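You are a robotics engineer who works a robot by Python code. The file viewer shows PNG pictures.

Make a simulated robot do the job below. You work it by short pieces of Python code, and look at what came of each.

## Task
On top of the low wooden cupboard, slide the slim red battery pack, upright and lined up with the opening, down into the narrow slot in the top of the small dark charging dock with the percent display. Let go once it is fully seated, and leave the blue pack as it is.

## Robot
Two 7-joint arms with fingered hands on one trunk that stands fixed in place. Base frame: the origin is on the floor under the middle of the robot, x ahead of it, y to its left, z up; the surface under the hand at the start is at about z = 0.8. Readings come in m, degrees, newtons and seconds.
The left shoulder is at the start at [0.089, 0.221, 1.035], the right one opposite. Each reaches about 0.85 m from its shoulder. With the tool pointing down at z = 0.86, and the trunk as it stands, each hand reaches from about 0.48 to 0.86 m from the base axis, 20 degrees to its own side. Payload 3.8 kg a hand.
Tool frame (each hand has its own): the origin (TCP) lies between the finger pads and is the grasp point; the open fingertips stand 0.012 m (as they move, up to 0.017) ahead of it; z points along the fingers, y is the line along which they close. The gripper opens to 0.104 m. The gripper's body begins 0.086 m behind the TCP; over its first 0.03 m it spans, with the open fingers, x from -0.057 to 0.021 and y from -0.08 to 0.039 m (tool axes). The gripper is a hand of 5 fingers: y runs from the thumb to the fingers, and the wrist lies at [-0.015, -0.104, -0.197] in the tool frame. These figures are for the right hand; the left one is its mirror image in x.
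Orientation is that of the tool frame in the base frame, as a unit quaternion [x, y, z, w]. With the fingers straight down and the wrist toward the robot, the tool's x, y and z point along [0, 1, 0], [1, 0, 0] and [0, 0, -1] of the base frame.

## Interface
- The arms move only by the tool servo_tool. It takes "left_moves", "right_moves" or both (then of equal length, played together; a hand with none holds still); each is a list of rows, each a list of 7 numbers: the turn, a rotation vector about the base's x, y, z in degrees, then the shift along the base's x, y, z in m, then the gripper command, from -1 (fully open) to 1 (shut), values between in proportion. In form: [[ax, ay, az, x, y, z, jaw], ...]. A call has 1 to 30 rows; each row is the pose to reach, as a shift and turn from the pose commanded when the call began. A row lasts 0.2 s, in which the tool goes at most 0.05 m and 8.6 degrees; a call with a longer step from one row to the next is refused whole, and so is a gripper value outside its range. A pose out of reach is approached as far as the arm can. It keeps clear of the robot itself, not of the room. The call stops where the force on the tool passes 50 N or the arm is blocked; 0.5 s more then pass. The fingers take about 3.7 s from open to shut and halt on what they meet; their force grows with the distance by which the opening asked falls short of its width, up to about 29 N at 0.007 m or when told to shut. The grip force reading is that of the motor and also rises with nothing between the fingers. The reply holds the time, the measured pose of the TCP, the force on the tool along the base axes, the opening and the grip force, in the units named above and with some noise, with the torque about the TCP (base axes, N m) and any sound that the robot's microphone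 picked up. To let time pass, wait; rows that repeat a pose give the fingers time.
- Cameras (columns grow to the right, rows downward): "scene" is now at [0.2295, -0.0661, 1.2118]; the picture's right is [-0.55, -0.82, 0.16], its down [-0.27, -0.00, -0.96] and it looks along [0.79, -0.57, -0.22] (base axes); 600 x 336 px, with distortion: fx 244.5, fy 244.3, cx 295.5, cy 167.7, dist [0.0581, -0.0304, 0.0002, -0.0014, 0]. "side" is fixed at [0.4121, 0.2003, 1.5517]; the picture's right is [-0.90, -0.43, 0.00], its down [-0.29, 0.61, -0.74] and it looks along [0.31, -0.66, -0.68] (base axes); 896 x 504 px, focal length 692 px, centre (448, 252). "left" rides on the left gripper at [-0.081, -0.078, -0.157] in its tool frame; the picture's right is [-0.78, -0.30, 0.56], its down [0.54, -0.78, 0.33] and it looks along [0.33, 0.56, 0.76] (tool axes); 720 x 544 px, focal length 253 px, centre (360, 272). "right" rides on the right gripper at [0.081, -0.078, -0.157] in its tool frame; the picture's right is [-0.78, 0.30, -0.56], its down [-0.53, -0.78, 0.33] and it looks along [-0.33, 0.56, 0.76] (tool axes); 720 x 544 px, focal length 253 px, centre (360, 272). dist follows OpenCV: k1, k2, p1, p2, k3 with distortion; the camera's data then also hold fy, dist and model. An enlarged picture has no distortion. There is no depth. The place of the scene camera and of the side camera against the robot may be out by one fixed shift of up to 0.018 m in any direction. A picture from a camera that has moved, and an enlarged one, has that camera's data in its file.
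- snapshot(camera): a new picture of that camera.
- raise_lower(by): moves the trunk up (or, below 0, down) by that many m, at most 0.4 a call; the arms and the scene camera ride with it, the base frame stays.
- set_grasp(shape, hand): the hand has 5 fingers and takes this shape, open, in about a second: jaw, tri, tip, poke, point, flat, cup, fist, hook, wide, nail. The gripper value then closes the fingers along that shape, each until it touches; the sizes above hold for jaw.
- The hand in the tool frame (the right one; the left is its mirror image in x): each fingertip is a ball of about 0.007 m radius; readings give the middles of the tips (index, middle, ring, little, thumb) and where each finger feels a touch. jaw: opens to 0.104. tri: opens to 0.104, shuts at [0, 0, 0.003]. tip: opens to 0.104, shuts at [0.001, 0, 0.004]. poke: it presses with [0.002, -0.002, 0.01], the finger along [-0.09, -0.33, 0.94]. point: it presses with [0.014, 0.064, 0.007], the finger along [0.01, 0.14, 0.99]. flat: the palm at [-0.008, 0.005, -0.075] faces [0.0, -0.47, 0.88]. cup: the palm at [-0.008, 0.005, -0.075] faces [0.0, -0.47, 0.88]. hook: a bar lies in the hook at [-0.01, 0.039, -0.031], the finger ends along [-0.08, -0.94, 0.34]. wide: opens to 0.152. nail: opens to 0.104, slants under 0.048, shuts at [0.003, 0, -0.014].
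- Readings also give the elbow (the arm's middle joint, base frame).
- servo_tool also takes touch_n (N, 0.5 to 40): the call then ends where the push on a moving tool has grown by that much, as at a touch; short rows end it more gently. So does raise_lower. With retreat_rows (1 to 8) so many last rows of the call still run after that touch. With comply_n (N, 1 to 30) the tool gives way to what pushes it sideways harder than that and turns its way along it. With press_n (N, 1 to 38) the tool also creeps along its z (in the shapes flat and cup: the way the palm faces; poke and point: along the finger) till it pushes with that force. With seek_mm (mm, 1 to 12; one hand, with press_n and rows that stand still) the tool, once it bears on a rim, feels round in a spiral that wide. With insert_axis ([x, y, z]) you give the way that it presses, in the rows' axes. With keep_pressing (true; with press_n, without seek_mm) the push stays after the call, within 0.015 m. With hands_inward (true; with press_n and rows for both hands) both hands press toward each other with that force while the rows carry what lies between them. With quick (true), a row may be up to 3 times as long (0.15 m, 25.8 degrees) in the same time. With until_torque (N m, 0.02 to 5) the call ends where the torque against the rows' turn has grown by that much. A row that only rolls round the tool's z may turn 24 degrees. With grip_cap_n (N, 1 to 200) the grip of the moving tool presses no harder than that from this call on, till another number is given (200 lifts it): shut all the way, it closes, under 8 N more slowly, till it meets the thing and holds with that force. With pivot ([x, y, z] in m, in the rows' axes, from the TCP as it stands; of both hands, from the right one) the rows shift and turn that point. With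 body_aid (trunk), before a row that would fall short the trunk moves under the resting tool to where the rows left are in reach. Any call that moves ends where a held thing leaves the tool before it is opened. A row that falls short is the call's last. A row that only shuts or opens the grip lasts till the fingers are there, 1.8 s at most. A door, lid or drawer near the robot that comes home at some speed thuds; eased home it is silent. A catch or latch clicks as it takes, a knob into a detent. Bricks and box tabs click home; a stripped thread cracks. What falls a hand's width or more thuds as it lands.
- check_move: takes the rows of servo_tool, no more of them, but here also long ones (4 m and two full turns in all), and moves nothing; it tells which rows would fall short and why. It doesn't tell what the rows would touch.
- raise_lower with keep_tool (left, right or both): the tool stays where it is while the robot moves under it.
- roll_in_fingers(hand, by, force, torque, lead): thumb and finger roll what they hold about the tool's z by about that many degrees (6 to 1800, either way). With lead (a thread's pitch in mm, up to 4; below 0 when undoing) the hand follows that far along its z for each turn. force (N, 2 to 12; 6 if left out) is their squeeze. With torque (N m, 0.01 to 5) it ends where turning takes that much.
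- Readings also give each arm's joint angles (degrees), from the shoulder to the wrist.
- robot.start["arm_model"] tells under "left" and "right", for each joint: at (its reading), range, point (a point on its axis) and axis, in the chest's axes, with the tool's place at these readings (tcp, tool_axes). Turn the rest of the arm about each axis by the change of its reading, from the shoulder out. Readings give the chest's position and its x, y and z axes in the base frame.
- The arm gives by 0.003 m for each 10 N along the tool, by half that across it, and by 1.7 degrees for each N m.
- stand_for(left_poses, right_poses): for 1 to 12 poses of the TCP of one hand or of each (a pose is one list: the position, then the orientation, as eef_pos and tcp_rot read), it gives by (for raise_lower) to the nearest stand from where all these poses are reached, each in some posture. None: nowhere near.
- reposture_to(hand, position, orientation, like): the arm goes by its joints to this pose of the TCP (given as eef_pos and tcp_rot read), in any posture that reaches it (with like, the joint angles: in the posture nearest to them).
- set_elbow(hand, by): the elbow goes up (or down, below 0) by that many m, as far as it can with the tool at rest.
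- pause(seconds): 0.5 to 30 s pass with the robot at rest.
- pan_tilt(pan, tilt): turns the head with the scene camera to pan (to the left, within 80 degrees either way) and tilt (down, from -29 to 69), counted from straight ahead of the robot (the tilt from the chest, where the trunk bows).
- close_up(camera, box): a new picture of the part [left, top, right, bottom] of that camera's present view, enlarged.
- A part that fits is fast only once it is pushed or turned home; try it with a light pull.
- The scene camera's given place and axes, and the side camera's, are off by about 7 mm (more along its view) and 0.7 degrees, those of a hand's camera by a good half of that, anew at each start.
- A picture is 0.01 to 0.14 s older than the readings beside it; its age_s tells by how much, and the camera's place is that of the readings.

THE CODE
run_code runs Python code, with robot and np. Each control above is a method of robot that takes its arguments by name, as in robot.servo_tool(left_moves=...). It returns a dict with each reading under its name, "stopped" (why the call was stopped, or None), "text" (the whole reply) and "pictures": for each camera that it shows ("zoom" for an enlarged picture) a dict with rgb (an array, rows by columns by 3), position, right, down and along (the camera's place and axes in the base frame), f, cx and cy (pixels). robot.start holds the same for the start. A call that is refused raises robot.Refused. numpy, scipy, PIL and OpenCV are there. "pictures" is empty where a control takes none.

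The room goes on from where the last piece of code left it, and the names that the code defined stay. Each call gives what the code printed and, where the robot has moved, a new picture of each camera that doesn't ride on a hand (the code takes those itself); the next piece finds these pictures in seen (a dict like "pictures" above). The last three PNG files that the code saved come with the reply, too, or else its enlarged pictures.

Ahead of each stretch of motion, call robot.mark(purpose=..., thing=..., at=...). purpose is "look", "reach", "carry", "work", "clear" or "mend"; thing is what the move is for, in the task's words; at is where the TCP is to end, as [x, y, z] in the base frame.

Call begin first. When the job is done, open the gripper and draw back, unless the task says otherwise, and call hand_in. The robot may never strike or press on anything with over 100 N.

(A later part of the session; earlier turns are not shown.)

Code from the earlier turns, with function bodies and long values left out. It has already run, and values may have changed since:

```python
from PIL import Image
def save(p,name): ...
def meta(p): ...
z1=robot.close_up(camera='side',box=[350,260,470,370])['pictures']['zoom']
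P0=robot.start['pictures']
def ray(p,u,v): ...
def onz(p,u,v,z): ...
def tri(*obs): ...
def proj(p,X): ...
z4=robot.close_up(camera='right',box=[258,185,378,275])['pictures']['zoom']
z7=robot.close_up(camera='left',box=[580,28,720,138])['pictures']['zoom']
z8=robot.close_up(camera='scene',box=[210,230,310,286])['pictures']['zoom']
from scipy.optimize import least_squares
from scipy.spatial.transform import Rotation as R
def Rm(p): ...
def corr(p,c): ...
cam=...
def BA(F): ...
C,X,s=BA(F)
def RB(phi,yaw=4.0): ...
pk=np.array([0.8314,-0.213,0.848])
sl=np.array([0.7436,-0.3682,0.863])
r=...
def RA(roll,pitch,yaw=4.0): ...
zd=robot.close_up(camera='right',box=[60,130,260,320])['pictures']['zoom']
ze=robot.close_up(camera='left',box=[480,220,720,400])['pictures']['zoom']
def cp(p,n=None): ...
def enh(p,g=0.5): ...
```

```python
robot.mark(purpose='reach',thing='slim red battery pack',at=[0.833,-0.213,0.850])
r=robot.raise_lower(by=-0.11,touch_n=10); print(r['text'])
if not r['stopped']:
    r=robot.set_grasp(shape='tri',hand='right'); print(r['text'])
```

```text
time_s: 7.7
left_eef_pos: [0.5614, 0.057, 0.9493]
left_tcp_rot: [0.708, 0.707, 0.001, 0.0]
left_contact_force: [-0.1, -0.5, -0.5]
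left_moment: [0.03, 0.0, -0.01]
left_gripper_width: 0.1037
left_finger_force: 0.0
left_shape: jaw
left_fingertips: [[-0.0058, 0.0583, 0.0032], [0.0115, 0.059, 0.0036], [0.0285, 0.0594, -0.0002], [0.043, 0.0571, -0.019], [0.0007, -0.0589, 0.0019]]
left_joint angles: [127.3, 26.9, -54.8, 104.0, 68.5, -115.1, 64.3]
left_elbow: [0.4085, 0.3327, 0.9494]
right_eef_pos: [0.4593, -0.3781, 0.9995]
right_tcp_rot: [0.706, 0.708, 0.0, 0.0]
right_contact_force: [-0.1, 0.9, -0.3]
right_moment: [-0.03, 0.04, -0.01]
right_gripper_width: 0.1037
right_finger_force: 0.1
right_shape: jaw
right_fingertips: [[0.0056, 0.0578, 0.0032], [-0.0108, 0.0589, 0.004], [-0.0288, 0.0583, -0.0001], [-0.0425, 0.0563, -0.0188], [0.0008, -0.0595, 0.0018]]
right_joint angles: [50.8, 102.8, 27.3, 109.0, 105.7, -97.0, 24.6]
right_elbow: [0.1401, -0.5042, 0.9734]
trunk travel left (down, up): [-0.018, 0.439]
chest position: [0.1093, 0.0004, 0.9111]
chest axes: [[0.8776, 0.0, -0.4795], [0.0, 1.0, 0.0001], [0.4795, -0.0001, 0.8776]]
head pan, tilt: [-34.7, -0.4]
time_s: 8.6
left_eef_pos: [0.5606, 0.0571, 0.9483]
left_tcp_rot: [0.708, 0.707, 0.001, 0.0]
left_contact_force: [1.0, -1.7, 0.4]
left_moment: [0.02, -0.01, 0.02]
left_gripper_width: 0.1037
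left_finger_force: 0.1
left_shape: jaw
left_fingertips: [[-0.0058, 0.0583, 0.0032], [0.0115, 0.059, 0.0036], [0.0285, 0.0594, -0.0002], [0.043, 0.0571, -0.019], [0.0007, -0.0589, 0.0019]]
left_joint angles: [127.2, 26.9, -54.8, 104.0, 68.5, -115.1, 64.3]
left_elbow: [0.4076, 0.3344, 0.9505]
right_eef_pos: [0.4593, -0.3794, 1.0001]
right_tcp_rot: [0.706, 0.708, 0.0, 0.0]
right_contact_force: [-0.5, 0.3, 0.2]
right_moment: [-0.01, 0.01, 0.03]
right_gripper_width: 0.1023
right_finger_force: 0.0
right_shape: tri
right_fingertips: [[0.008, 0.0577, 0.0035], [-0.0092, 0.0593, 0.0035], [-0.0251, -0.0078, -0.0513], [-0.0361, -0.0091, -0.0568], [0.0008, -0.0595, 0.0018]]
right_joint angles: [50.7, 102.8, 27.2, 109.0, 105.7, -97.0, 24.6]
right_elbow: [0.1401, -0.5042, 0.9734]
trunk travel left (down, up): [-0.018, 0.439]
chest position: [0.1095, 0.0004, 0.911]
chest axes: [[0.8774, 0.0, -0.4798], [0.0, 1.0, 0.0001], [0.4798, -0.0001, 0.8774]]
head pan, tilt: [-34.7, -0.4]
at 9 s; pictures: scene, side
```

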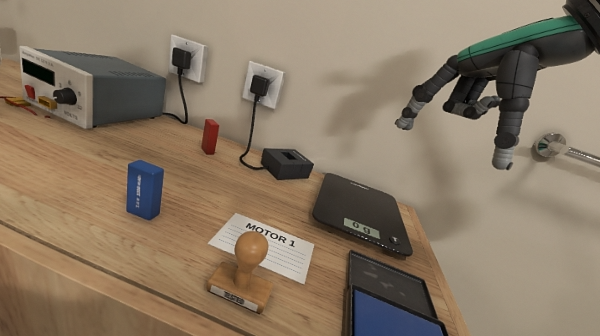

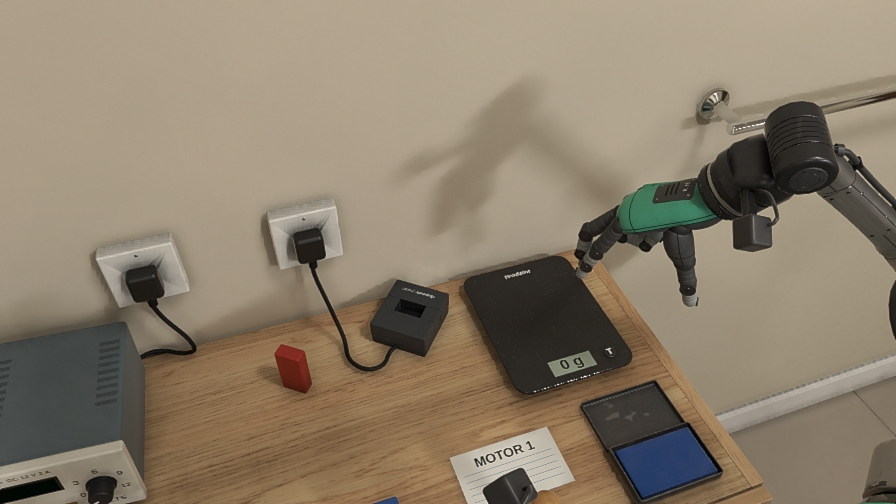

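```python
def zoom_at(camn,X,half=None,name=None):
    p=robot.snapshot(camera=camn)['pictures'][camn]
    q=corr(p,C[camn]); u,v=proj(q,X)
    H,W=p['rgb'].shape[:2]
    hw=half or W/12; hh=hw*H/W
    u=min(max(u,hw),W-hw); v=min(max(v,hh),H-hh)
    z=robot.close_up(camera=camn,box=[int(round(u-hw)),int(round(v-hh)),int(round(u+hw)),int(round(v+hh))])['pictures']['zoom']
    cam[id(z)]=camn; KEEP.append(z)
    if name: save(z,name)
    return z
KEEP=[]
y1=zoom_at('right',[0.744,-0.368,0.825],name='y1.png')
y2=zoom_at('right',[0.831,-0.213,0.825],name='y2.png')
y3=zoom_at('left',[0.831,-0.213,0.825],name='y3.png')
AM=robot.start['arm_model']['right']
def fk(qd,rd):
    Rr=np.eye(3);t=np.zeros(3);pts=[]
    for i in range(7):
        p=np.array(AM['point'][i]);a=np.array(AM['axis'][i]);a=a/np.linalg.norm(a)
        pts.append(Rr@p+t)
        Ri=R.from_rotvec(a*np.radians(qd[i]-AM['at'][i])).as_matrix()
        t=t+Rr@(p-Ri@p);Rr=Rr@Ri
    Cx=np.array(rd['chest axes']).T;cpn=np.array(rd['chest position'])
    return Cx@(Rr@AM['tcp']+t)+cpn, R.from_matrix(Cx@Rr@np.array(AM['tool_axes']).T), np.array([Cx@p+cpn for p in pts])
print(fk(r['right_joint angles'],r)[0],fk(r['right_joint angles'],r)[2])
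def ik(q0,P,Q,rd):
    q=np.array(q0,float)
    for it in range(30):
        def e(q):
            p,Rq,_=fk(q,rd);return np.r_[P-p,0.2*(Q*Rq.inv()).as_rotvec()]
        e0=e(q)
        if np.linalg.norm(e0)<1e-5:break
        J=np.array([(e0-e(q+np.eye(7)[i]*.01))/.01 for i in range(7)]).T
        q+=np.linalg.pinv(J,1e-3)@e0
    return q,np.linalg.norm(e0)
from scipy.spatial.transform import Slerp
p0=np.array(r['right_eef_pos']);Q0=R.from_quat(r['right_tcp_rot'])
QG=RB(45,4.5)
pre=np.array([0.800,-0.215,0.935])
q=np.array(r['right_joint angles'])
path=[(p0+(pre-p0)*t,Slerp([0,1],R.concatenate([Q0,QG]))(t)) for t in np.linspace(0,1,11)]+[(pre+(pk-pre)*t,QG) for t in [.5,1]]+[(pk+[0,0,.06],QG),(sl+[0,0,.05],QG),(sl,QG)]
for P,Q in path:
    q,e=ik(q,P,Q,r);pts=fk(q,r)[2];print(P,q.round(0),round(e,4),pts[3],pts[5])
```

```text
[ 0.4603 -0.3781  0.9995] [[ 0.1443 -0.1516  0.8922]
 [ 0.1443 -0.2206  0.8922]
 [ 0.1371 -0.306   0.9102]
 [ 0.1395 -0.5024  0.9742]
 [ 0.2116 -0.4854  1.0542]
 [ 0.3562 -0.3932  1.1968]
 [ 0.3892 -0.3932  1.1528]]
[ 0.4593 -0.3794  1.0001] [ 51. 102.  27. 109. 106. -97.  24.] 0.0 [ 0.1397 -0.5028  0.9727] [ 0.3549 -0.3947  1.1973]
[ 0.4934 -0.363   0.9936] [ 47. 106.  26. 111. 103. -89.  35.] 0.0 [ 0.1404 -0.4977  0.9887] [ 0.3757 -0.3748  1.1834]
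[ 0.5274 -0.3465  0.9871] [ 42. 111.  26. 112. 101. -81.  48.] 0.0 [ 0.1436 -0.4893  1.0103] [ 0.3977 -0.3527  1.1691]
[ 0.5615 -0.3301  0.9806] [ 36. 116.  26. 112.  98. -74.  61.] 0.0 [ 0.1516 -0.4762  1.0362] [ 0.421  -0.3284  1.1546]
[ 0.5956 -0.3136  0.9741] [ 30. 123.  27. 112.  95. -68.  76.] 0.0 [ 0.1661 -0.4578  1.0637] [ 0.4461 -0.3022  1.14  ]
[ 0.6297 -0.2972  0.9676] [ 24. 130.  28. 110.  92. -64.  91.] 0.0 [ 0.1873 -0.4338  1.0892] [ 0.4731 -0.2744  1.1256]
[ 0.6637 -0.2808  0.961 ] [ 17. 138.  29. 106.  90. -62. 106.] 0.0 [ 0.2145 -0.4051  1.1094] [ 0.5023 -0.2452  1.1117]
[ 0.6978 -0.2643  0.9545] [ 11. 146.  31. 101.  88. -61. 119.] 0.0 [ 0.2457 -0.3729  1.1216] [ 0.5337 -0.2151  1.0983]
[ 0.7319 -0.2479  0.948 ] [  4. 153.  32.  94.  89. -63. 131.] 0.0 [ 0.2793 -0.3386  1.1246] [ 0.5676 -0.1843  1.0858]
[ 0.7659 -0.2314  0.9415] [ -3. 160.  34.  85.  90. -65. 140.] 0.0 [ 0.3136 -0.3029  1.1174] [ 0.6038 -0.1534  1.0742]
[ 0.8   -0.215  0.935] [-11. 168.  35.  72.  92. -68. 147.] 0.0 [ 0.3477 -0.2656  1.0989] [ 0.6422 -0.1226  1.0638]
[ 0.8157 -0.214   0.8915] [-16. 169.  33.  71.  90. -65. 151.] 0.0 [ 0.3652 -0.2593  1.0815] [ 0.6579 -0.1216  1.0203]
[ 0.8314 -0.213   0.848 ] [-21. 171.  32.  69.  88. -63. 154.] 0.0 [ 0.3832 -0.2515  1.0599] [ 0.6736 -0.1206  0.9768]
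[ 0.8314 -0.213   0.908 ] [-18. 171.  34.  64.  92. -66. 146.] 0.0 [ 0.3734 -0.2506  1.0733] [ 0.6736 -0.1206  1.0368]
[ 0.7436 -0.3682  0.913 ] [  3. 147.  21.  93.  82. -59. 147.] 0.0 [ 0.2773 -0.3707  1.1065] [ 0.5858 -0.2758  1.0418]
[ 0.7436 -0.3682  0.863 ] [ -0. 147.  19.  97.  76. -56. 155.] 0.0 [ 0.2893 -0.3716  1.0979] [ 0.5858 -0.2758  0.9918]
at 9 s; pictures: y1.png, y2.png, y3.png
```

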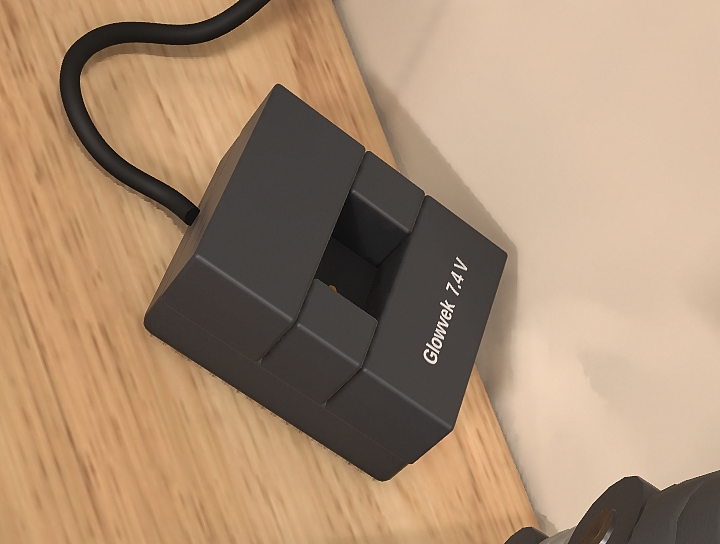

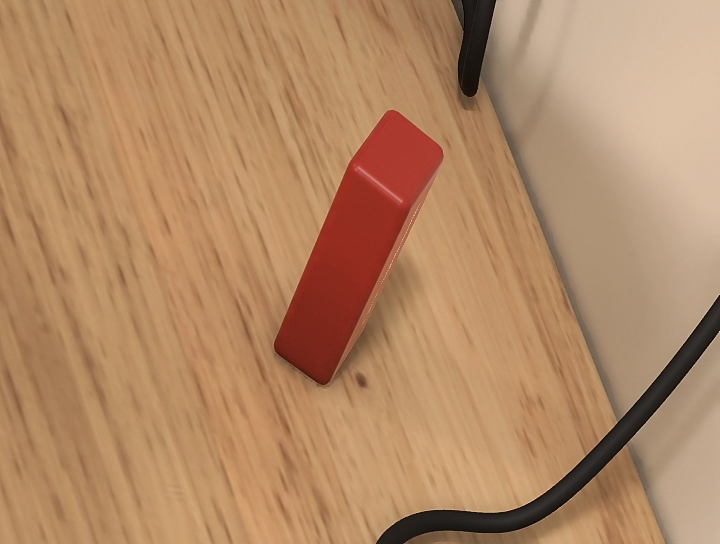

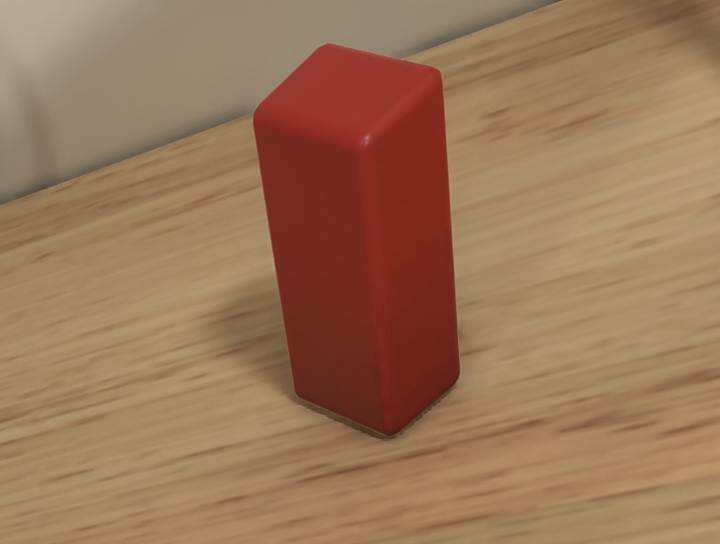

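```python
cmdP=np.array([0.4596,-0.3787,0.9997]); cmdQ=R.from_quat([0.7065,0.7077,0,0])
def jw(w): return float(np.clip(1-2*w/0.104,-1,1))
def mkrows(poses):
    return [list(map(float,np.r_[np.degrees((Q*cmdQ.inv()).as_rotvec()),P-cmdP,j])) for P,Q,j in poses]
def ease(n):
    t=np.arange(1,n+1)/n; return 0.5*t+0.5*(0.5-0.5*np.cos(np.pi*t))
pre=np.array([0.795,-0.216,0.900])
mid=np.array([0.68,-0.24,0.985])
sl_=Slerp([0,1],R.concatenate([cmdQ,QG]))
poses=[((1-t)**2*cmdP+2*t*(1-t)*mid+t*t*pre,sl_(t),-1+t*(jw(0.055)+1)) for t in ease(17)]
rows=mkrows(poses)
d=np.diff(np.vstack([np.zeros(7),rows]),axis=0); print(np.linalg.norm(d[:,:3],axis=1).max(),np.linalg.norm(d[:,3:6],axis=1).max())
ext=[(pk,QG,0),(pk+[0,0,.06],QG,0),(sl+[0,0,.05],QG,0),(sl,QG,0),(sl+[-.06,0,.08],QG,0)]
c=robot.check_move(right_moves=rows+mkrows(ext)); print(c['text'])
```

```text
7.149785289529958 0.030683286064747333
right hand would fall short: row 16, 17, 18, 19, 20 (row 16: joint 2 at its end (1 is at the shoulder); short by 0.004 m and 1.0 degrees; another posture of the arm reaches the last pose; with body_aid the robot looks for a place from which the rows are in reach)
right fingertips at the last pose, as now bent (base frame): [[0.696, -0.426, 0.946], [0.685, -0.427, 0.933], [0.63, -0.365, 0.961], [0.619, -0.364, 0.957], [0.681, -0.309, 0.941]]
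at 9 s; pictures: scene, side
```

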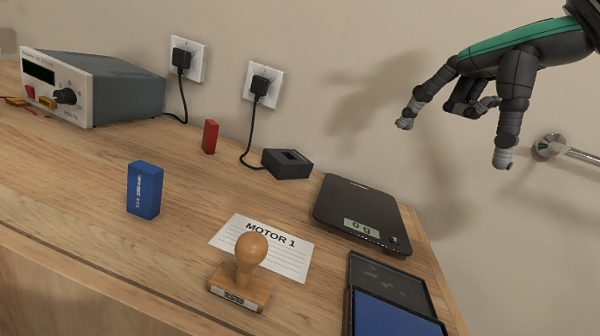

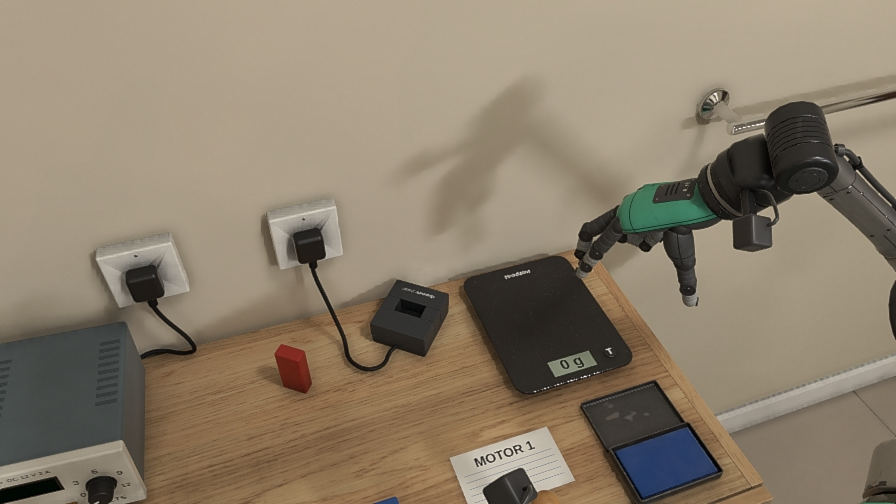

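```python
rng=np.array(AM['range'])
def ikfix(q0,P,Q,rd,j3):
    def e(x):
        q=np.r_[x[:2],j3,x[2:]];p,Rq,_=fk(q,rd);return np.r_[P-p,0.2*(Q*Rq.inv()).as_rotvec()]
    s=least_squares(e,np.delete(q0,2));return np.r_[s.x[:2],j3,s.x[2:]],np.linalg.norm(s.fun)
for P in [pre,pk,sl]:
    q=np.array([120,20,-70,72,40,-65,160.]);print(P)
    for j3 in [-60,-70,-80,-90,-100,-110,-120,-130]:
        q,e=ikfix(q,P,QG,r,j3);pts=fk(q,r)[2];print(q.round(0),round(e,4),pts[3],pts[4],pts[5])
```

```text
[ 0.795 -0.216  0.9  ]
[ 115.   26.  -60.   78.   21. -105.  127.] 0.0 [ 0.4186 -0.325   0.8872] [ 0.5045 -0.2725  0.9292] [ 0.6372 -0.1236  1.0288]
[ 121.   29.  -70.   78.   30. -103.  132.] 0.0 [ 0.4136 -0.3356  0.9127] [ 0.5006 -0.2807  0.949 ] [ 0.6372 -0.1236  1.0288]
[ 127.   30.  -80.   78.   38. -100.  137.] 0.0 [ 0.4078 -0.3416  0.9382] [ 0.496  -0.2854  0.9687] [ 0.6372 -0.1236  1.0288]
[134.  31. -90.  78.  45. -96. 141.] 0.0 [ 0.4012 -0.3436  0.9634] [ 0.4909 -0.2869  0.9882] [ 0.6372 -0.1236  1.0288]
[ 141.   30. -100.   78.   53.  -92.  144.] 0.0 [ 0.3938 -0.3416  0.9884] [ 0.4852 -0.2854  1.0076] [ 0.6372 -0.1236  1.0288]
[ 147.   29. -110.   78.   60.  -88.  147.] 0.0 [ 0.3858 -0.3355  1.0132] [ 0.479  -0.2807  1.0269] [ 0.6372 -0.1236  1.0288]
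[ 154.   26. -120.   78.   67.  -83.  149.] 0.0 [ 0.3769 -0.325   1.0377] [ 0.4721 -0.2725  1.0458] [ 0.6372 -0.1236  1.0288]
[ 160.   22. -130.   78.   75.  -77.  151.] 0.0 [ 0.3673 -0.3093  1.0612] [ 0.4647 -0.2603  1.0641] [ 0.6372 -0.1236  1.0288]
[ 0.8314 -0.213   0.848 ]
[110.  22. -60.  69.  16. -97. 128.] 0.0 [ 0.4243 -0.3044  0.8651] [ 0.5185 -0.2584  0.895 ] [ 0.6736 -0.1206  0.9768]
[116.  24. -70.  69.  25. -95. 133.] 0.0 [ 0.4225 -0.3143  0.8884] [ 0.5171 -0.2662  0.9134] [ 0.6736 -0.1206  0.9768]
[122.  26. -80.  69.  33. -93. 137.] 0.0 [ 0.4198 -0.32    0.912 ] [ 0.5149 -0.2708  0.9322] [ 0.6736 -0.1206  0.9768]
[128.  26. -90.  69.  41. -90. 141.] 0.0 [ 0.4164 -0.3219  0.9357] [ 0.5122 -0.2723  0.951 ] [ 0.6736 -0.1206  0.9768]
[ 134.   25. -100.   69.   48.  -87.  144.] 0.0 [ 0.4122 -0.32    0.9593] [ 0.5089 -0.2708  0.9697] [ 0.6736 -0.1206  0.9768]
[ 140.   24. -110.   69.   56.  -83.  147.] 0.0 [ 0.4074 -0.3142  0.9825] [ 0.5051 -0.2662  0.9882] [ 0.6736 -0.1206  0.9768]
[ 145.   22. -120.   69.   64.  -78.  150.] 0.0 [ 0.4019 -0.3043  1.0052] [ 0.5008 -0.2584  1.0062] [ 0.6736 -0.1206  0.9768]
[ 151.   18. -130.   69.   72.  -73.  152.] 0.0 [ 0.3957 -0.2899  1.0268] [ 0.4959 -0.2469  1.0233] [ 0.6736 -0.1206  0.9768]
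[ 0.7436 -0.3682  0.863 ]
[108.  55. -60.  97.  31. -96. 126.] 0.0 [ 0.3308 -0.4464  0.8723] [ 0.4255 -0.4071  0.9093] [ 0.5858 -0.2758  0.9918]
[116.  57. -70.  97.  36. -93. 130.] 0.0 [ 0.3256 -0.4515  0.8928] [ 0.4216 -0.4109  0.9246] [ 0.5858 -0.2758  0.9918]
[123.  58. -80.  97.  40. -91. 133.] 0.0 [ 0.3208 -0.4543  0.9122] [ 0.4181 -0.413   0.9391] [ 0.5858 -0.2758  0.9918]
[131.  59. -90.  97.  43. -88. 136.] 0.0 [ 0.3165 -0.4551  0.931 ] [ 0.4148 -0.4136  0.9532] [ 0.5858 -0.2758  0.9918]
[ 139.   58. -100.   97.   47.  -86.  138.] 0.0 [ 0.3123 -0.4543  0.9499] [ 0.4117 -0.413   0.9673] [ 0.5858 -0.2758  0.9918]
[ 147.   57. -110.   97.   50.  -83.  141.] 0.0 [ 0.3083 -0.4515  0.9695] [ 0.4087 -0.4109  0.9819] [ 0.5858 -0.2758  0.9918]
[ 155.   55. -120.   97.   54.  -80.  144.] 0.0 [ 0.3042 -0.4463  0.9903] [ 0.4056 -0.4071  0.9975] [ 0.5858 -0.2758  0.9918]
[ 162.   52. -130.   97.   58.  -76.  146.] 0.0 [ 0.3001 -0.438   1.013 ] [ 0.4026 -0.4008  1.0145] [ 0.5858 -0.2758  0.9918]
at 9 s; pictures: none, as the robot has not moved
```

```python
q0=np.array(r['right_joint angles'])
def walld(p): return (1.2-(p[0]-p[1]))/2**.5
for PRE in [np.array([0.775,-0.217,0.925])]:
  for j3 in [-75,-95]:
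    q1,e=ikfix(np.array([120,20,-70,72,40,-65,160.]),PRE,QG,r,j3);print(PRE,q1.round(1))
    for t in np.linspace(0,1,11):
        p,Q,pts=fk(q0+(q1-q0)*t,r)
        hp=[p+Q.apply(v) for v in [[0.024,0.074,0.011],[-0.02,0.074,0.011],[0,-0.068,0.011],[-0.058,0.04,-0.03],[0.081,-0.078,-0.157]]]
        print(round(t,1),p,'wall',round(min(walld(h) for h in hp),3),'z',round(min(h[2] for h in hp),3),'elb',pts[3],'wr',pts[5],Q.apply([0,0,1]).round(2))
```

```text
[ 0.775 -0.217  0.925] [ 127.1   31.3  -75.    81.5   36.3 -104.6  134.3]
0.0 [ 0.4603 -0.3781  0.9995] wall 0.186 z 0.988 elb [ 0.1395 -0.5024  0.9742] wr [ 0.3562 -0.3932  1.1968] [-0.  0. -1.]
0.1 [ 0.4836 -0.411   0.9739] wall 0.144 z 0.957 elb [ 0.1505 -0.5103  0.9386] wr [ 0.3756 -0.438   1.1678] [ 0.02  0.19 -0.98]
0.2 [ 0.5132 -0.4293  0.9428] wall 0.11 z 0.918 elb [ 0.1702 -0.5126  0.9067] wr [ 0.4035 -0.4659  1.1343] [ 0.05  0.34 -0.94]
0.3 [ 0.5484 -0.4318  0.9109] wall 0.086 z 0.877 elb [ 0.1975 -0.509   0.8808] wr [ 0.4394 -0.4744  1.1014] [ 0.08  0.46 -0.89]
0.4 [ 0.5874 -0.4195  0.8823] wall 0.067 z 0.842 elb [ 0.2303 -0.4997  0.8627] wr [ 0.4803 -0.4629  1.0737] [ 0.12  0.52 -0.84]
0.5 [ 0.6276 -0.3948  0.8606] wall 0.054 z 0.816 elb [ 0.2662 -0.4849  0.8537] wr [ 0.5221 -0.4324  1.0541] [ 0.17  0.54 -0.82]
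0.6 [ 0.6663 -0.3616  0.8483] wall 0.048 z 0.803 elb [ 0.3025 -0.465   0.8544] wr [ 0.56   -0.3858  1.0436] [ 0.22  0.52 -0.82]
0.7 [ 0.7016 -0.3243  0.8472] wall 0.048 z 0.804 elb [ 0.3366 -0.4406  0.8644] wr [ 0.5901 -0.3268  1.041 ] [ 0.3   0.46 -0.84]
0.8 [ 0.7322 -0.2866  0.8587] wall 0.052 z 0.821 elb [ 0.3663 -0.4125  0.8829] wr [ 0.6097 -0.2602  1.044 ] [ 0.41  0.35 -0.84]
0.9 [ 0.7571 -0.2507  0.8843] wall 0.06 z 0.854 elb [ 0.3894 -0.3814  0.9082] wr [ 0.6183 -0.1912  1.0491] [ 0.55  0.21 -0.81]
1.0 [ 0.775 -0.217  0.925] wall 0.075 z 0.903 elb [ 0.4046 -0.3481  0.9386] wr [ 0.6172 -0.1246  1.0538] [ 0.7   0.06 -0.71]
[ 0.775 -0.217  0.925] [141.   32.4 -95.   81.5  51.5 -97.2 142.1]
0.0 [ 0.4603 -0.3781  0.9995] wall 0.186 z 0.988 elb [ 0.1395 -0.5024  0.9742] wr [ 0.3562 -0.3932  1.1968] [-0.  0. -1.]
0.1 [ 0.4842 -0.4057  0.9716] wall 0.148 z 0.953 elb [ 0.1498 -0.5104  0.9385] wr [ 0.3776 -0.439   1.1654] [ 0.01  0.22 -0.98]
0.2 [ 0.5155 -0.4165  0.9395] wall 0.118 z 0.912 elb [ 0.1703 -0.5126  0.9073] wr [ 0.4084 -0.4652  1.1297] [ 0.03  0.4  -0.92]
0.3 [ 0.5528 -0.41    0.9079] wall 0.1 z 0.87 elb [ 0.1991 -0.5088  0.8834] wr [ 0.4474 -0.4693  1.096 ] [ 0.06  0.52 -0.85]
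0.4 [ 0.5931 -0.3881  0.8808] wall 0.087 z 0.835 elb [ 0.2336 -0.4993  0.8691] wr [ 0.4906 -0.4514  1.0693] [ 0.09  0.6  -0.8 ]
0.5 [ 0.633  -0.3549  0.8609] wall 0.081 z 0.811 elb [ 0.2706 -0.4843  0.8658] wr [ 0.5329 -0.4138  1.052 ] [ 0.13  0.62 -0.78]
0.6 [ 0.6697 -0.3165  0.8495] wall 0.08 z 0.799 elb [ 0.3068 -0.4644  0.8735] wr [ 0.5688 -0.3611  1.044 ] [ 0.18  0.59 -0.78]
0.7 [ 0.7021 -0.2792  0.8478] wall 0.081 z 0.801 elb [ 0.3389 -0.4404  0.8917] wr [ 0.5951 -0.2994  1.0431] [ 0.26  0.52 -0.81]
0.8 [ 0.7305 -0.2485  0.8576] wall 0.081 z 0.817 elb [ 0.3644 -0.413   0.9186] wr [ 0.6106 -0.2352  1.0458] [ 0.38  0.4  -0.83]
0.9 [ 0.7552 -0.2278  0.882 ] wall 0.077 z 0.85 elb [ 0.3811 -0.3833  0.9521] wr [ 0.6169 -0.1752  1.0497] [ 0.53  0.24 -0.81]
1.0 [ 0.775 -0.217  0.925] wall 0.075 z 0.903 elb [ 0.388  -0.3521  0.9897] wr [ 0.6172 -0.1246  1.0538] [ 0.7   0.06 -0.71]
at 9 s; pictures: none, as the robot has not moved
```

```python
print(c.keys())
def bez(P,t):
    P=[np.array(p,float) for p in P]
    while len(P)>1: P=[(1-t)*a+t*b for a,b in zip(P[:-1],P[1:])]
    return P[0]
rvG=(QG*cmdQ.inv()).as_rotvec(); print(np.degrees(rvG))
def mkpath(c1,c2,r1,r2,n=20):
    return [(bez([cmdP,c1,c2,pre],t),R.from_rotvec(bez([np.zeros(3),r1,r2,rvG],t))*cmdQ,-1+t*(jw(0.055)+1)) for t in ease(n)]
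def sim(poses,verbose=False):
    q=q0.copy();out=[]
    for P,Q,j in poses:
        q,e=ik(q,P,Q,r);pts=fk(q,r)[2];out.append((q.copy(),pts[3]))
        if verbose: print(P,q.round(0),pts[3],pts[5])
    return out
cands={'a':([0.49,-0.36,0.92],[0.66,-0.25,0.95],rvG*.5,rvG*.95),
'b':([0.49,-0.36,0.88],[0.66,-0.25,0.95],rvG*.5,rvG*.95),
'c':([0.52,-0.38,0.92],[0.66,-0.25,0.95],np.radians([10,-55,-20]),rvG*.95),
'd':([0.50,-0.42,0.90],[0.64,-0.27,0.95],np.radians([-20,-50,-20]),rvG*.95)}
for k,v in cands.items():
    ps=mkpath(*v);o=sim(ps);print(k,o[-1],min(e[1][2] for e in o))
    print(robot.check_move(right_moves=mkrows(ps+ext))['text'].split('\n')[0])
```

```text
dict_keys(['stopped', 'text', 'right hand would fall short', 'right fingertips at the last pose, as now bent (base frame)', 'pictures'])
[ 36.2048 -33.4105 -80.8082]
a (array([-14.7697, 163.145 ,  39.795 ,  77.6497,  83.8   , -70.7504,
       152.5962]), array([ 0.3568, -0.2871,  1.0835])) 0.9215341513565061
right hand would fall short: row 19, 20, 21, 22, 23 (row 19: joint 2 at its end (1 is at the shoulder); short by 0.005 m and 0.0 degrees; another posture of the arm reaches the last pose; with body_aid the robot looks for a place from which the rows are in reach)
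b (array([-14.9142, 162.9798,  40.0823,  77.6497,  83.5446, -70.9427,
       152.5736]), array([ 0.3571, -0.2879,  1.0829])) 0.8962131372103415
right hand would fall short: row 19, 20, 21, 22, 23 (row 19: joint 2 at its end (1 is at the shoulder); short by 0.004 m and 0.0 degrees; another posture of the arm reaches the last pose; with body_aid the robot looks for a place from which the rows are in reach)
c (array([ 105.9007,   19.7942,  -45.1973,   77.6495,    5.9095, -107.1319,
        117.7402]), array([ 0.4239, -0.2997,  0.8503])) 0.8145247059184831
every row is in reach
d (array([ 105.9387,   19.8297,  -45.2676,   77.6495,    5.985 , -107.1272,
        117.7873]), array([ 0.4239, -0.2999,  0.8505])) 0.8290859560338395
right hand would fall short: row 20, 21, 22, 23 (row 20: joint 2 at its end (1 is at the shoulder); short by 0.016 m and 1.0 degrees; another posture of the arm reaches the last pose; with body_aid the robot looks for a place from which the rows are in reach)
at 9 s; pictures: scene, side
```

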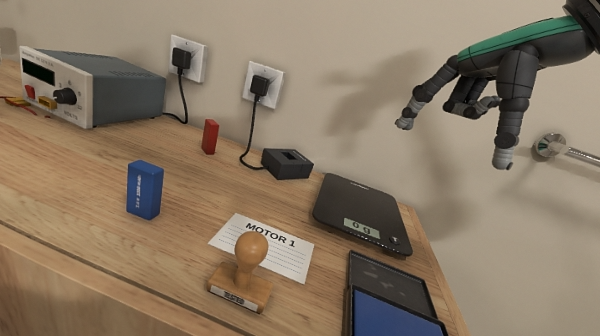

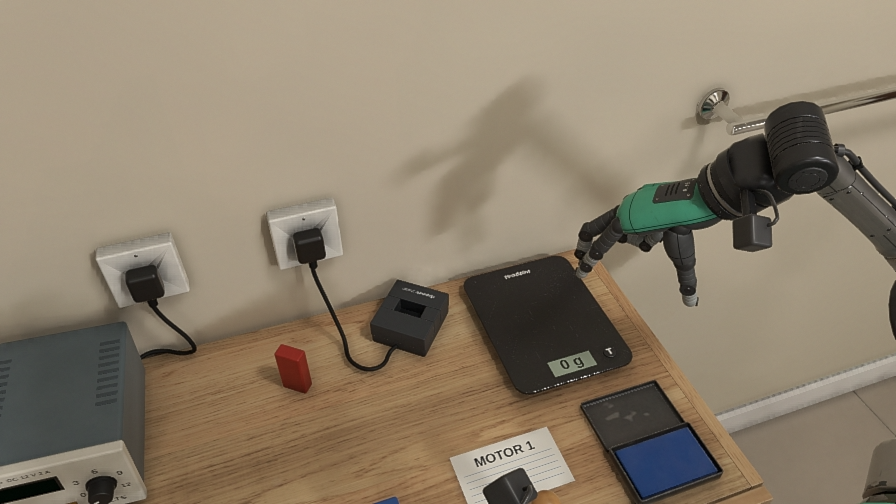

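```python
pr=cp(P0['right'])
print('corners',onz(pr,124,507,0.79),onz(pr,101,519,0.79),onz(pr,378,352,0.79),onz(pr,25,83,0.79), onz(cp(P0['side']),588,246,.79))
ps=mkpath(*cands['c']);o=sim(ps,True)
for i in [9,11,13]:
    P,Q,_=ps[i];q=o[i][0]
    for j3 in [-40,-55,-70,-85,-100]:
        q,e=ikfix(q,P,Q,r,j3); el=fk(q,r)[2][3]
        qq=q.copy()
        for P2,Q2,_ in ps[i+1:]+[(pk,QG,0)]: qq,e=ik(qq,P2,Q2,r)
        print(i,q.round(0),el,'->',qq.round(0),fk(qq,r)[2][3])
```

```text
corners [ 0.2543 -0.3293  0.79  ] [ 0.2414 -0.315   0.79  ] [ 0.5727 -0.6193  0.79  ] [0.6715 0.1127 0.79  ] [ 0.5657 -0.6418  0.79  ]
[ 0.4649 -0.3785  0.9932] [ 55.  96.  26. 113. 100. -98.  28.] [ 0.1484 -0.5094  0.9443] [ 0.345  -0.3932  1.1815]
[ 0.4718 -0.3775  0.986 ] [ 58.  88.  26. 118.  92. -99.  31.] [ 0.1653 -0.5129  0.9091] [ 0.3356 -0.3906  1.163 ]
[ 0.4805 -0.3752  0.9785] [  59.   80.   28.  123.   83. -101.   35.] [ 0.1854 -0.5106  0.8734] [ 0.3284 -0.3852  1.1421]
[ 0.4913 -0.3714  0.9709] [  57.   74.   30.  127.   75. -101.   39.] [ 0.1988 -0.5051  0.8446] [ 0.3249 -0.3764  1.1202]
[ 0.5042 -0.3658  0.9638] [  54.   70.   31.  132.   68. -100.   44.] [ 0.205  -0.4997  0.8244] [ 0.326  -0.3636  1.0988]
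[ 0.5194 -0.3581  0.9572] [ 52.  68.  29. 135.  60. -98.  52.] [ 0.2066 -0.4967  0.8145] [ 0.3323 -0.3467  1.0793]
[ 0.5367 -0.3486  0.9514] [ 52.  69.  24. 137.  54. -95.  62.] [ 0.2055 -0.4981  0.8188] [ 0.3441 -0.3262  1.063 ]
[ 0.5559 -0.3372  0.9465] [ 56.  75.  13. 138.  49. -92.  76.] [ 0.2015 -0.5046  0.8452] [ 0.3611 -0.303   1.0508]
[ 0.5769 -0.3244  0.9423] [ 76.  74. -12. 136.  43. -95.  87.] [ 0.2259 -0.5003  0.8569] [ 0.3826 -0.2783  1.0429]
[ 0.5993 -0.3106  0.9387] [  85.   65.  -23.  133.   33. -104.   92.] [ 0.2731 -0.4793  0.8406] [ 0.4077 -0.2534  1.0389]
[ 0.6226 -0.2964  0.9355] [  91.   56.  -30.  128.   26. -109.   96.] [ 0.3107 -0.455   0.8327] [ 0.4353 -0.2296  1.0379]
[ 0.6463 -0.2823  0.9324] [  94.   49.  -35.  122.   20. -113.  100.] [ 0.3402 -0.4302  0.8301] [ 0.4643 -0.2078  1.0387]
[ 0.6699 -0.2688  0.9292] [  97.   43.  -38.  116.   16. -115.  104.] [ 0.3632 -0.4062  0.8303] [ 0.4933 -0.1885  1.0404]
[ 0.6929 -0.2566  0.9257] [  99.   38.  -40.  109.   13. -116.  108.] [ 0.3809 -0.3837  0.8322] [ 0.5215 -0.1722  1.0418]
[ 0.7148 -0.2458  0.9218] [ 101.   33.  -42.  103.   11. -115.  110.] [ 0.3944 -0.3633  0.835 ] [ 0.5478 -0.1586  1.0423]
[ 0.7351 -0.2366  0.9175] [ 102.   29.  -43.   96.    9. -114.  113.] [ 0.4045 -0.3455  0.8383] [ 0.5717 -0.1476  1.0416]
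[ 0.7535 -0.2292  0.913 ] [ 103.   26.  -43.   91.    8. -113.  115.] [ 0.4119 -0.3303  0.8417] [ 0.5927 -0.139   1.0395]
[ 0.7698 -0.2234  0.9085] [ 104.   23.  -44.   86.    7. -111.  116.] [ 0.4173 -0.3177  0.845 ] [ 0.6106 -0.1323  1.0365]
[ 0.7836 -0.2191  0.904 ] [ 105.   21.  -45.   81.    7. -109.  117.] [ 0.4212 -0.3076  0.8479] [ 0.6255 -0.1273  1.0327]
[ 0.795 -0.216  0.9  ] [ 106.   20.  -45.   78.    6. -107.  118.] [ 0.4239 -0.2997  0.8503] [ 0.6372 -0.1236  1.0288]
9 [100.  73. -40. 133.  40. -98.  99.] [ 0.2482 -0.4949  0.8818] -> [109.  21. -57.  69.  13. -98. 126.] [ 0.4247 -0.3007  0.8585]
9 [114.  77. -55. 133.  43. -95. 103.] [ 0.2363 -0.4992  0.9023] -> [114.  23. -67.  69.  22. -96. 131.] [ 0.4231 -0.3119  0.8816]
9 [129.  78. -70. 133.  45. -93. 105.] [ 0.2278 -0.5009  0.9171] -> [121.  25. -78.  69.  32. -93. 136.] [ 0.4203 -0.3194  0.9082]
9 [143.  79. -85. 133.  46. -91. 107.] [ 0.2208 -0.5015  0.9295] -> [128.  26. -90.  69.  41. -90. 141.] [ 0.4162 -0.3219  0.9364]
9 [ 157.   79. -100.  133.   48.  -89.  108.] [ 0.2141 -0.5014  0.9415] -> [ 135.   25. -102.   69.   50.  -86.  145.] [ 0.4112 -0.3191  0.9644]
11 [  99.   53.  -40.  122.   24. -111.  104.] [ 0.3324 -0.4416  0.848 ] -> [106.  19. -52.  69.   9. -98. 124.] [ 0.4251 -0.2934  0.8472]
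11 [ 112.   59.  -55.  122.   33. -107.  113.] [ 0.3148 -0.4595  0.8881] -> [112.  23. -64.  69.  20. -97. 130.] [ 0.4237 -0.3091  0.8748]
11 [ 125.   63.  -70.  122.   39. -103.  118.] [ 0.3006 -0.4675  0.9198] -> [120.  25. -76.  69.  30. -94. 136.] [ 0.4209 -0.3184  0.9035]
11 [139.  64. -85. 122.  44. -99. 122.] [ 0.2881 -0.4705  0.9474] -> [127.  26. -89.  69.  40. -90. 141.] [ 0.4168 -0.3219  0.933 ]
11 [ 152.   64. -100.  122.   48.  -95.  126.] [ 0.2759 -0.4699  0.974 ] -> [ 135.   25. -101.   69.   49.  -86.  145.] [ 0.4117 -0.3195  0.9622]
13 [  99.   38.  -40.  109.   13. -116.  108.] [ 0.381  -0.3836  0.8321] -> [103.  17. -47.  69.   4. -98. 121.] [ 0.4252 -0.2852  0.8367]
13 [ 111.   46.  -55.  109.   26. -112.  118.] [ 0.3662 -0.4122  0.8784] -> [111.  22. -62.  69.  17. -97. 129.] [ 0.4241 -0.3063  0.8689]
13 [ 123.   50.  -70.  109.   36. -108.  126.] [ 0.352  -0.4263  0.9188] -> [119.  25. -75.  69.  29. -94. 135.] [ 0.4212 -0.3177  0.9005]
13 [ 136.   52.  -85.  109.   44. -103.  132.] [ 0.3382 -0.4317  0.9554] -> [127.  26. -88.  69.  40. -91. 140.] [ 0.4169 -0.3219  0.9321]
13 [ 149.   51. -100.  109.   51.  -98.  137.] [ 0.324  -0.4307  0.9909] -> [ 135.   25. -102.   69.   50.  -86.  145.] [ 0.4115 -0.3193  0.9632]
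at 9 s; pictures: none, as the robot has not moved
```

```python
def go(poses,show=True,**kw):
    global cmdP,cmdQ,r
    r=robot.servo_tool(right_moves=mkrows(poses),**kw)
    if not r['stopped']: cmdP,cmdQ=np.array(poses[-1][0]),poses[-1][1]
    else: cmdP=np.array(r['right_eef_pos']); print('STOPPED',r['stopped'])
    if show: print('\n'.join(l for l in r['text'].split('\n') if not l.startswith('left')))
    return r
robot.mark(purpose='reach',thing='slim red battery pack',at=[0.833,-0.213,0.850])
go(ps[:10])
print(robot.check_move(right_moves=mkrows(ps[10:]+ext))['text'].split('\n')[0])
```

```text
time_s: 11.1
right_eef_pos: [0.6008, -0.3105, 0.9373]
right_tcp_rot: [0.875, 0.33, 0.341, 0.091]
right_contact_force: [-0.2, 0.2, 0.1]
right_moment: [0.0, -0.04, 0.03]
right_gripper_width: 0.0793
right_finger_force: 0.0
right_shape: tri
right_fingertips: [[0.0084, 0.0471, 0.0038], [-0.0083, 0.0463, 0.0041], [-0.0244, -0.0069, -0.0552], [-0.036, -0.0089, -0.0621], [0.0, -0.0471, 0.0028]]
right_joint angles: [86.0, 64.6, -23.5, 132.9, 32.9, -103.4, 92.0]
right_elbow: [0.2695, -0.4804, 0.84]
right joints allow a turn about the tool's z of: [70.0, -360.0]
trunk travel left (down, up): [-0.018, 0.439]
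chest position: [0.1097, 0.0006, 0.9111]
chest axes: [[0.8773, -0.0002, -0.4799], [0.0002, 1.0, -0.0001], [0.4799, 0.0, 0.8773]]
head pan, tilt: [-34.7, -0.4]
every row is in reach
at 11 s; pictures: scene, side
```

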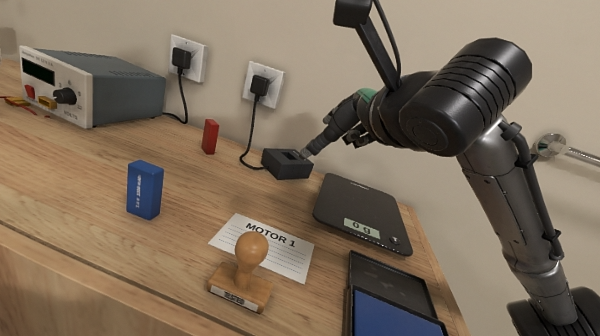

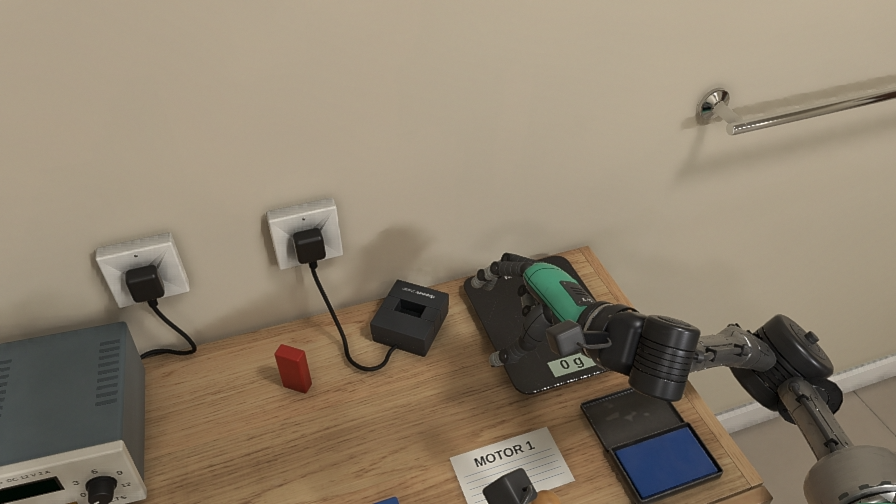

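```python
w1=zoom_at('right',[0.744,-0.368,0.825],half=70,name='w1.png')
w2=zoom_at('right',[0.831,-0.213,0.825],name='w2.png')
r=robot.set_elbow(hand='right',by=0.09); print(r['stopped'],r['right_joint angles'],r['right_elbow'],r['right_eef_pos'])
q=np.array(r['right_joint angles'])
for P,Q,_ in ps[10:]+ext:
    q,e=ik(q,P,Q,r);print(q.round(0),fk(q,r)[2][3])
print(robot.check_move(right_moves=mkrows(ps[10:]+ext))['text'].split('\n')[0])
```

```text
None [139.0, 78.6, -81.1, 133.0, 45.6, -91.4, 106.6] [0.2219, -0.5026, 0.9261] [0.6007, -0.3116, 0.9372]
[138.  71. -82. 128.  44. -96. 115.] [ 0.2578 -0.4877  0.9363]
[ 137.   64.  -83.  122.   43. -100.  122.] [ 0.2897 -0.4703  0.9438]
[ 136.   58.  -83.  116.   43. -102.  127.] [ 0.317  -0.4511  0.949 ]
[ 135.   52.  -83.  109.   43. -103.  132.] [ 0.3396 -0.4315  0.952 ]
[ 134.   47.  -84.  103.   43. -104.  135.] [ 0.358  -0.4125  0.9534]
[ 133.   42.  -84.   96.   43. -103.  137.] [ 0.3726 -0.3947  0.9537]
[ 132.   38.  -84.   91.   43. -102.  138.] [ 0.3841 -0.3787  0.9533]
[ 131.   35.  -84.   86.   42. -101.  138.] [ 0.393  -0.3647  0.9525]
[ 131.   33.  -84.   81.   42. -100.  139.] [ 0.3998 -0.3528  0.9514]
[131.  30. -85.  78.  41. -98. 139.] [ 0.4048 -0.3432  0.9502]
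[126.  26. -87.  69.  39. -91. 140.] [ 0.4175 -0.3219  0.9291]
[131.  24. -85.  64.  41. -93. 134.] [ 0.4169 -0.31    0.9554]
[132.  56. -83.  93.  44. -93. 129.] [ 0.3248 -0.4476  0.9381]
[127.  59. -85.  97.  41. -90. 134.] [ 0.3187 -0.4549  0.9214]
[ 135.   64.  -80.  105.   48. -100.  129.] [ 0.2927 -0.4689  0.9423]
every row is in reach
at 13 s; pictures: scene, side, w1.png, w2.png
```

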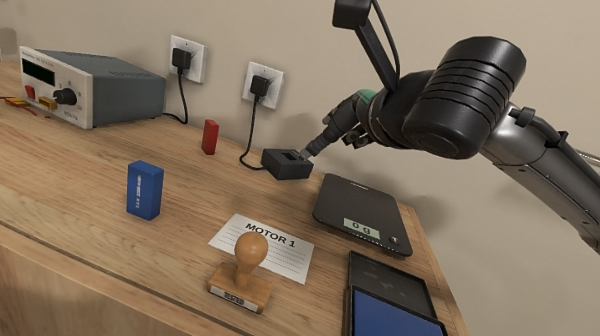

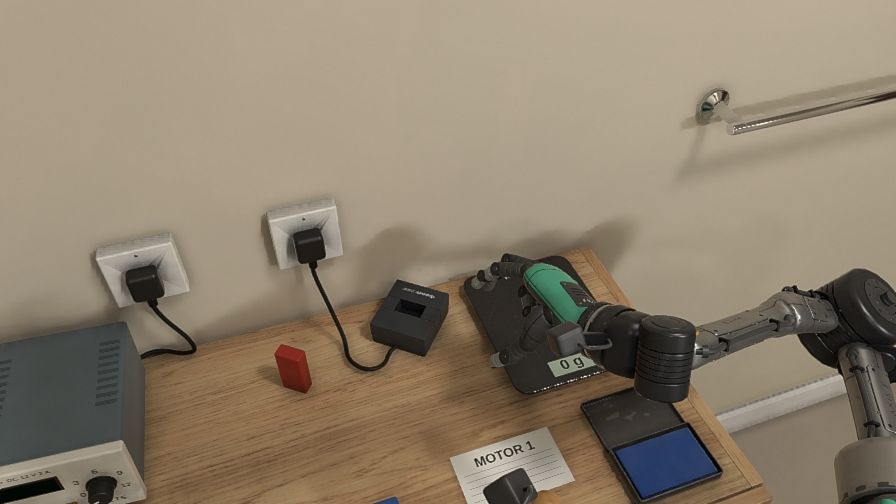

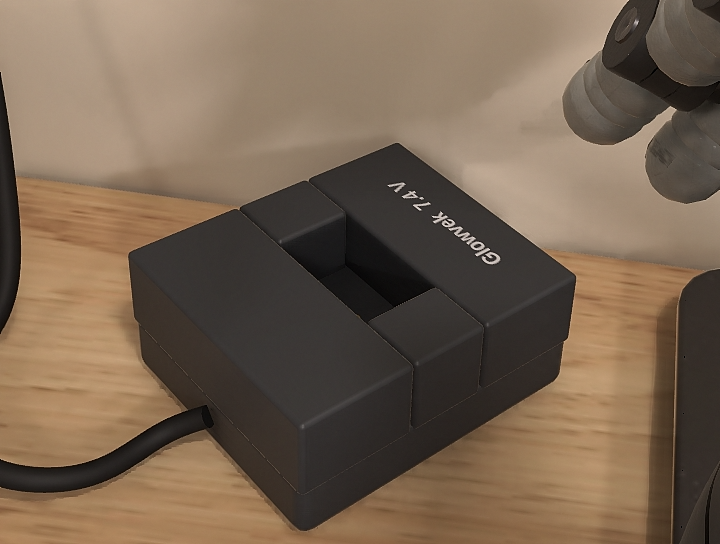

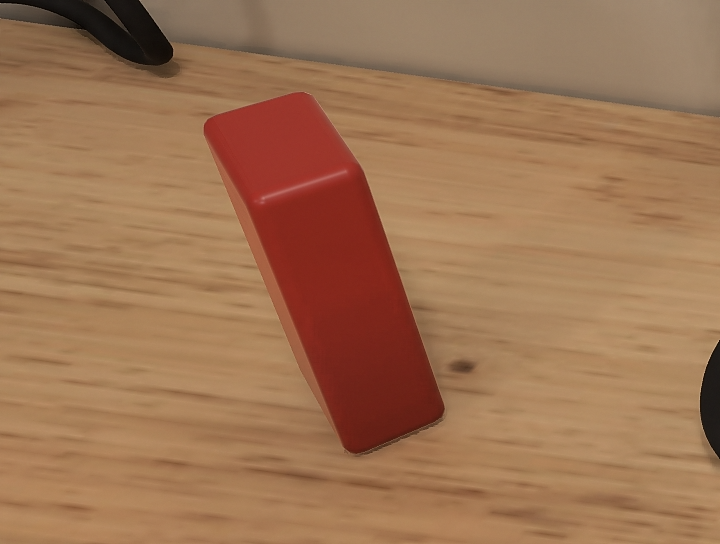

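```python
go(ps[10:])
v0=robot.snapshot(camera='right')['pictures']['right'];save(v0,'v0.png');cam[id(v0)]='right'
v2=zoom_at('right',[0.831,-0.213,0.83],half=70,name='v2.png')
v1=zoom_at('right',[0.744,-0.368,0.825],half=70,name='v1.png')
```

```text
time_s: 15.5
right_eef_pos: [0.7956, -0.215, 0.901]
right_tcp_rot: [0.924, 0.035, 0.381, -0.016]
right_contact_force: [-0.5, -0.1, -0.3]
right_moment: [0.02, -0.02, -0.02]
right_gripper_width: 0.0545
right_finger_force: 0.0
right_shape: tri
right_fingertips: [[0.0091, 0.0343, 0.0036], [-0.0087, 0.0342, 0.0047], [-0.0244, -0.0069, -0.0552], [-0.0358, -0.0081, -0.0621], [0.0001, -0.0344, 0.0023]]
right_joint angles: [130.8, 30.1, -85.2, 77.1, 41.9, -97.9, 138.8]
right_elbow: [0.4012, -0.3427, 0.9544]
right joints allow a turn about the tool's z of: [70.0, -120.0]
trunk travel left (down, up): [-0.018, 0.439]
chest position: [0.1084, -0.0, 0.9123]
chest axes: [[0.8786, 0.0, -0.4776], [0.0, 1.0, 0.0001], [0.4776, -0.0001, 0.8786]]
head pan, tilt: [-34.7, -0.4]
at 16 s; pictures: scene, side, v0.png, v2.png, v1.png
```

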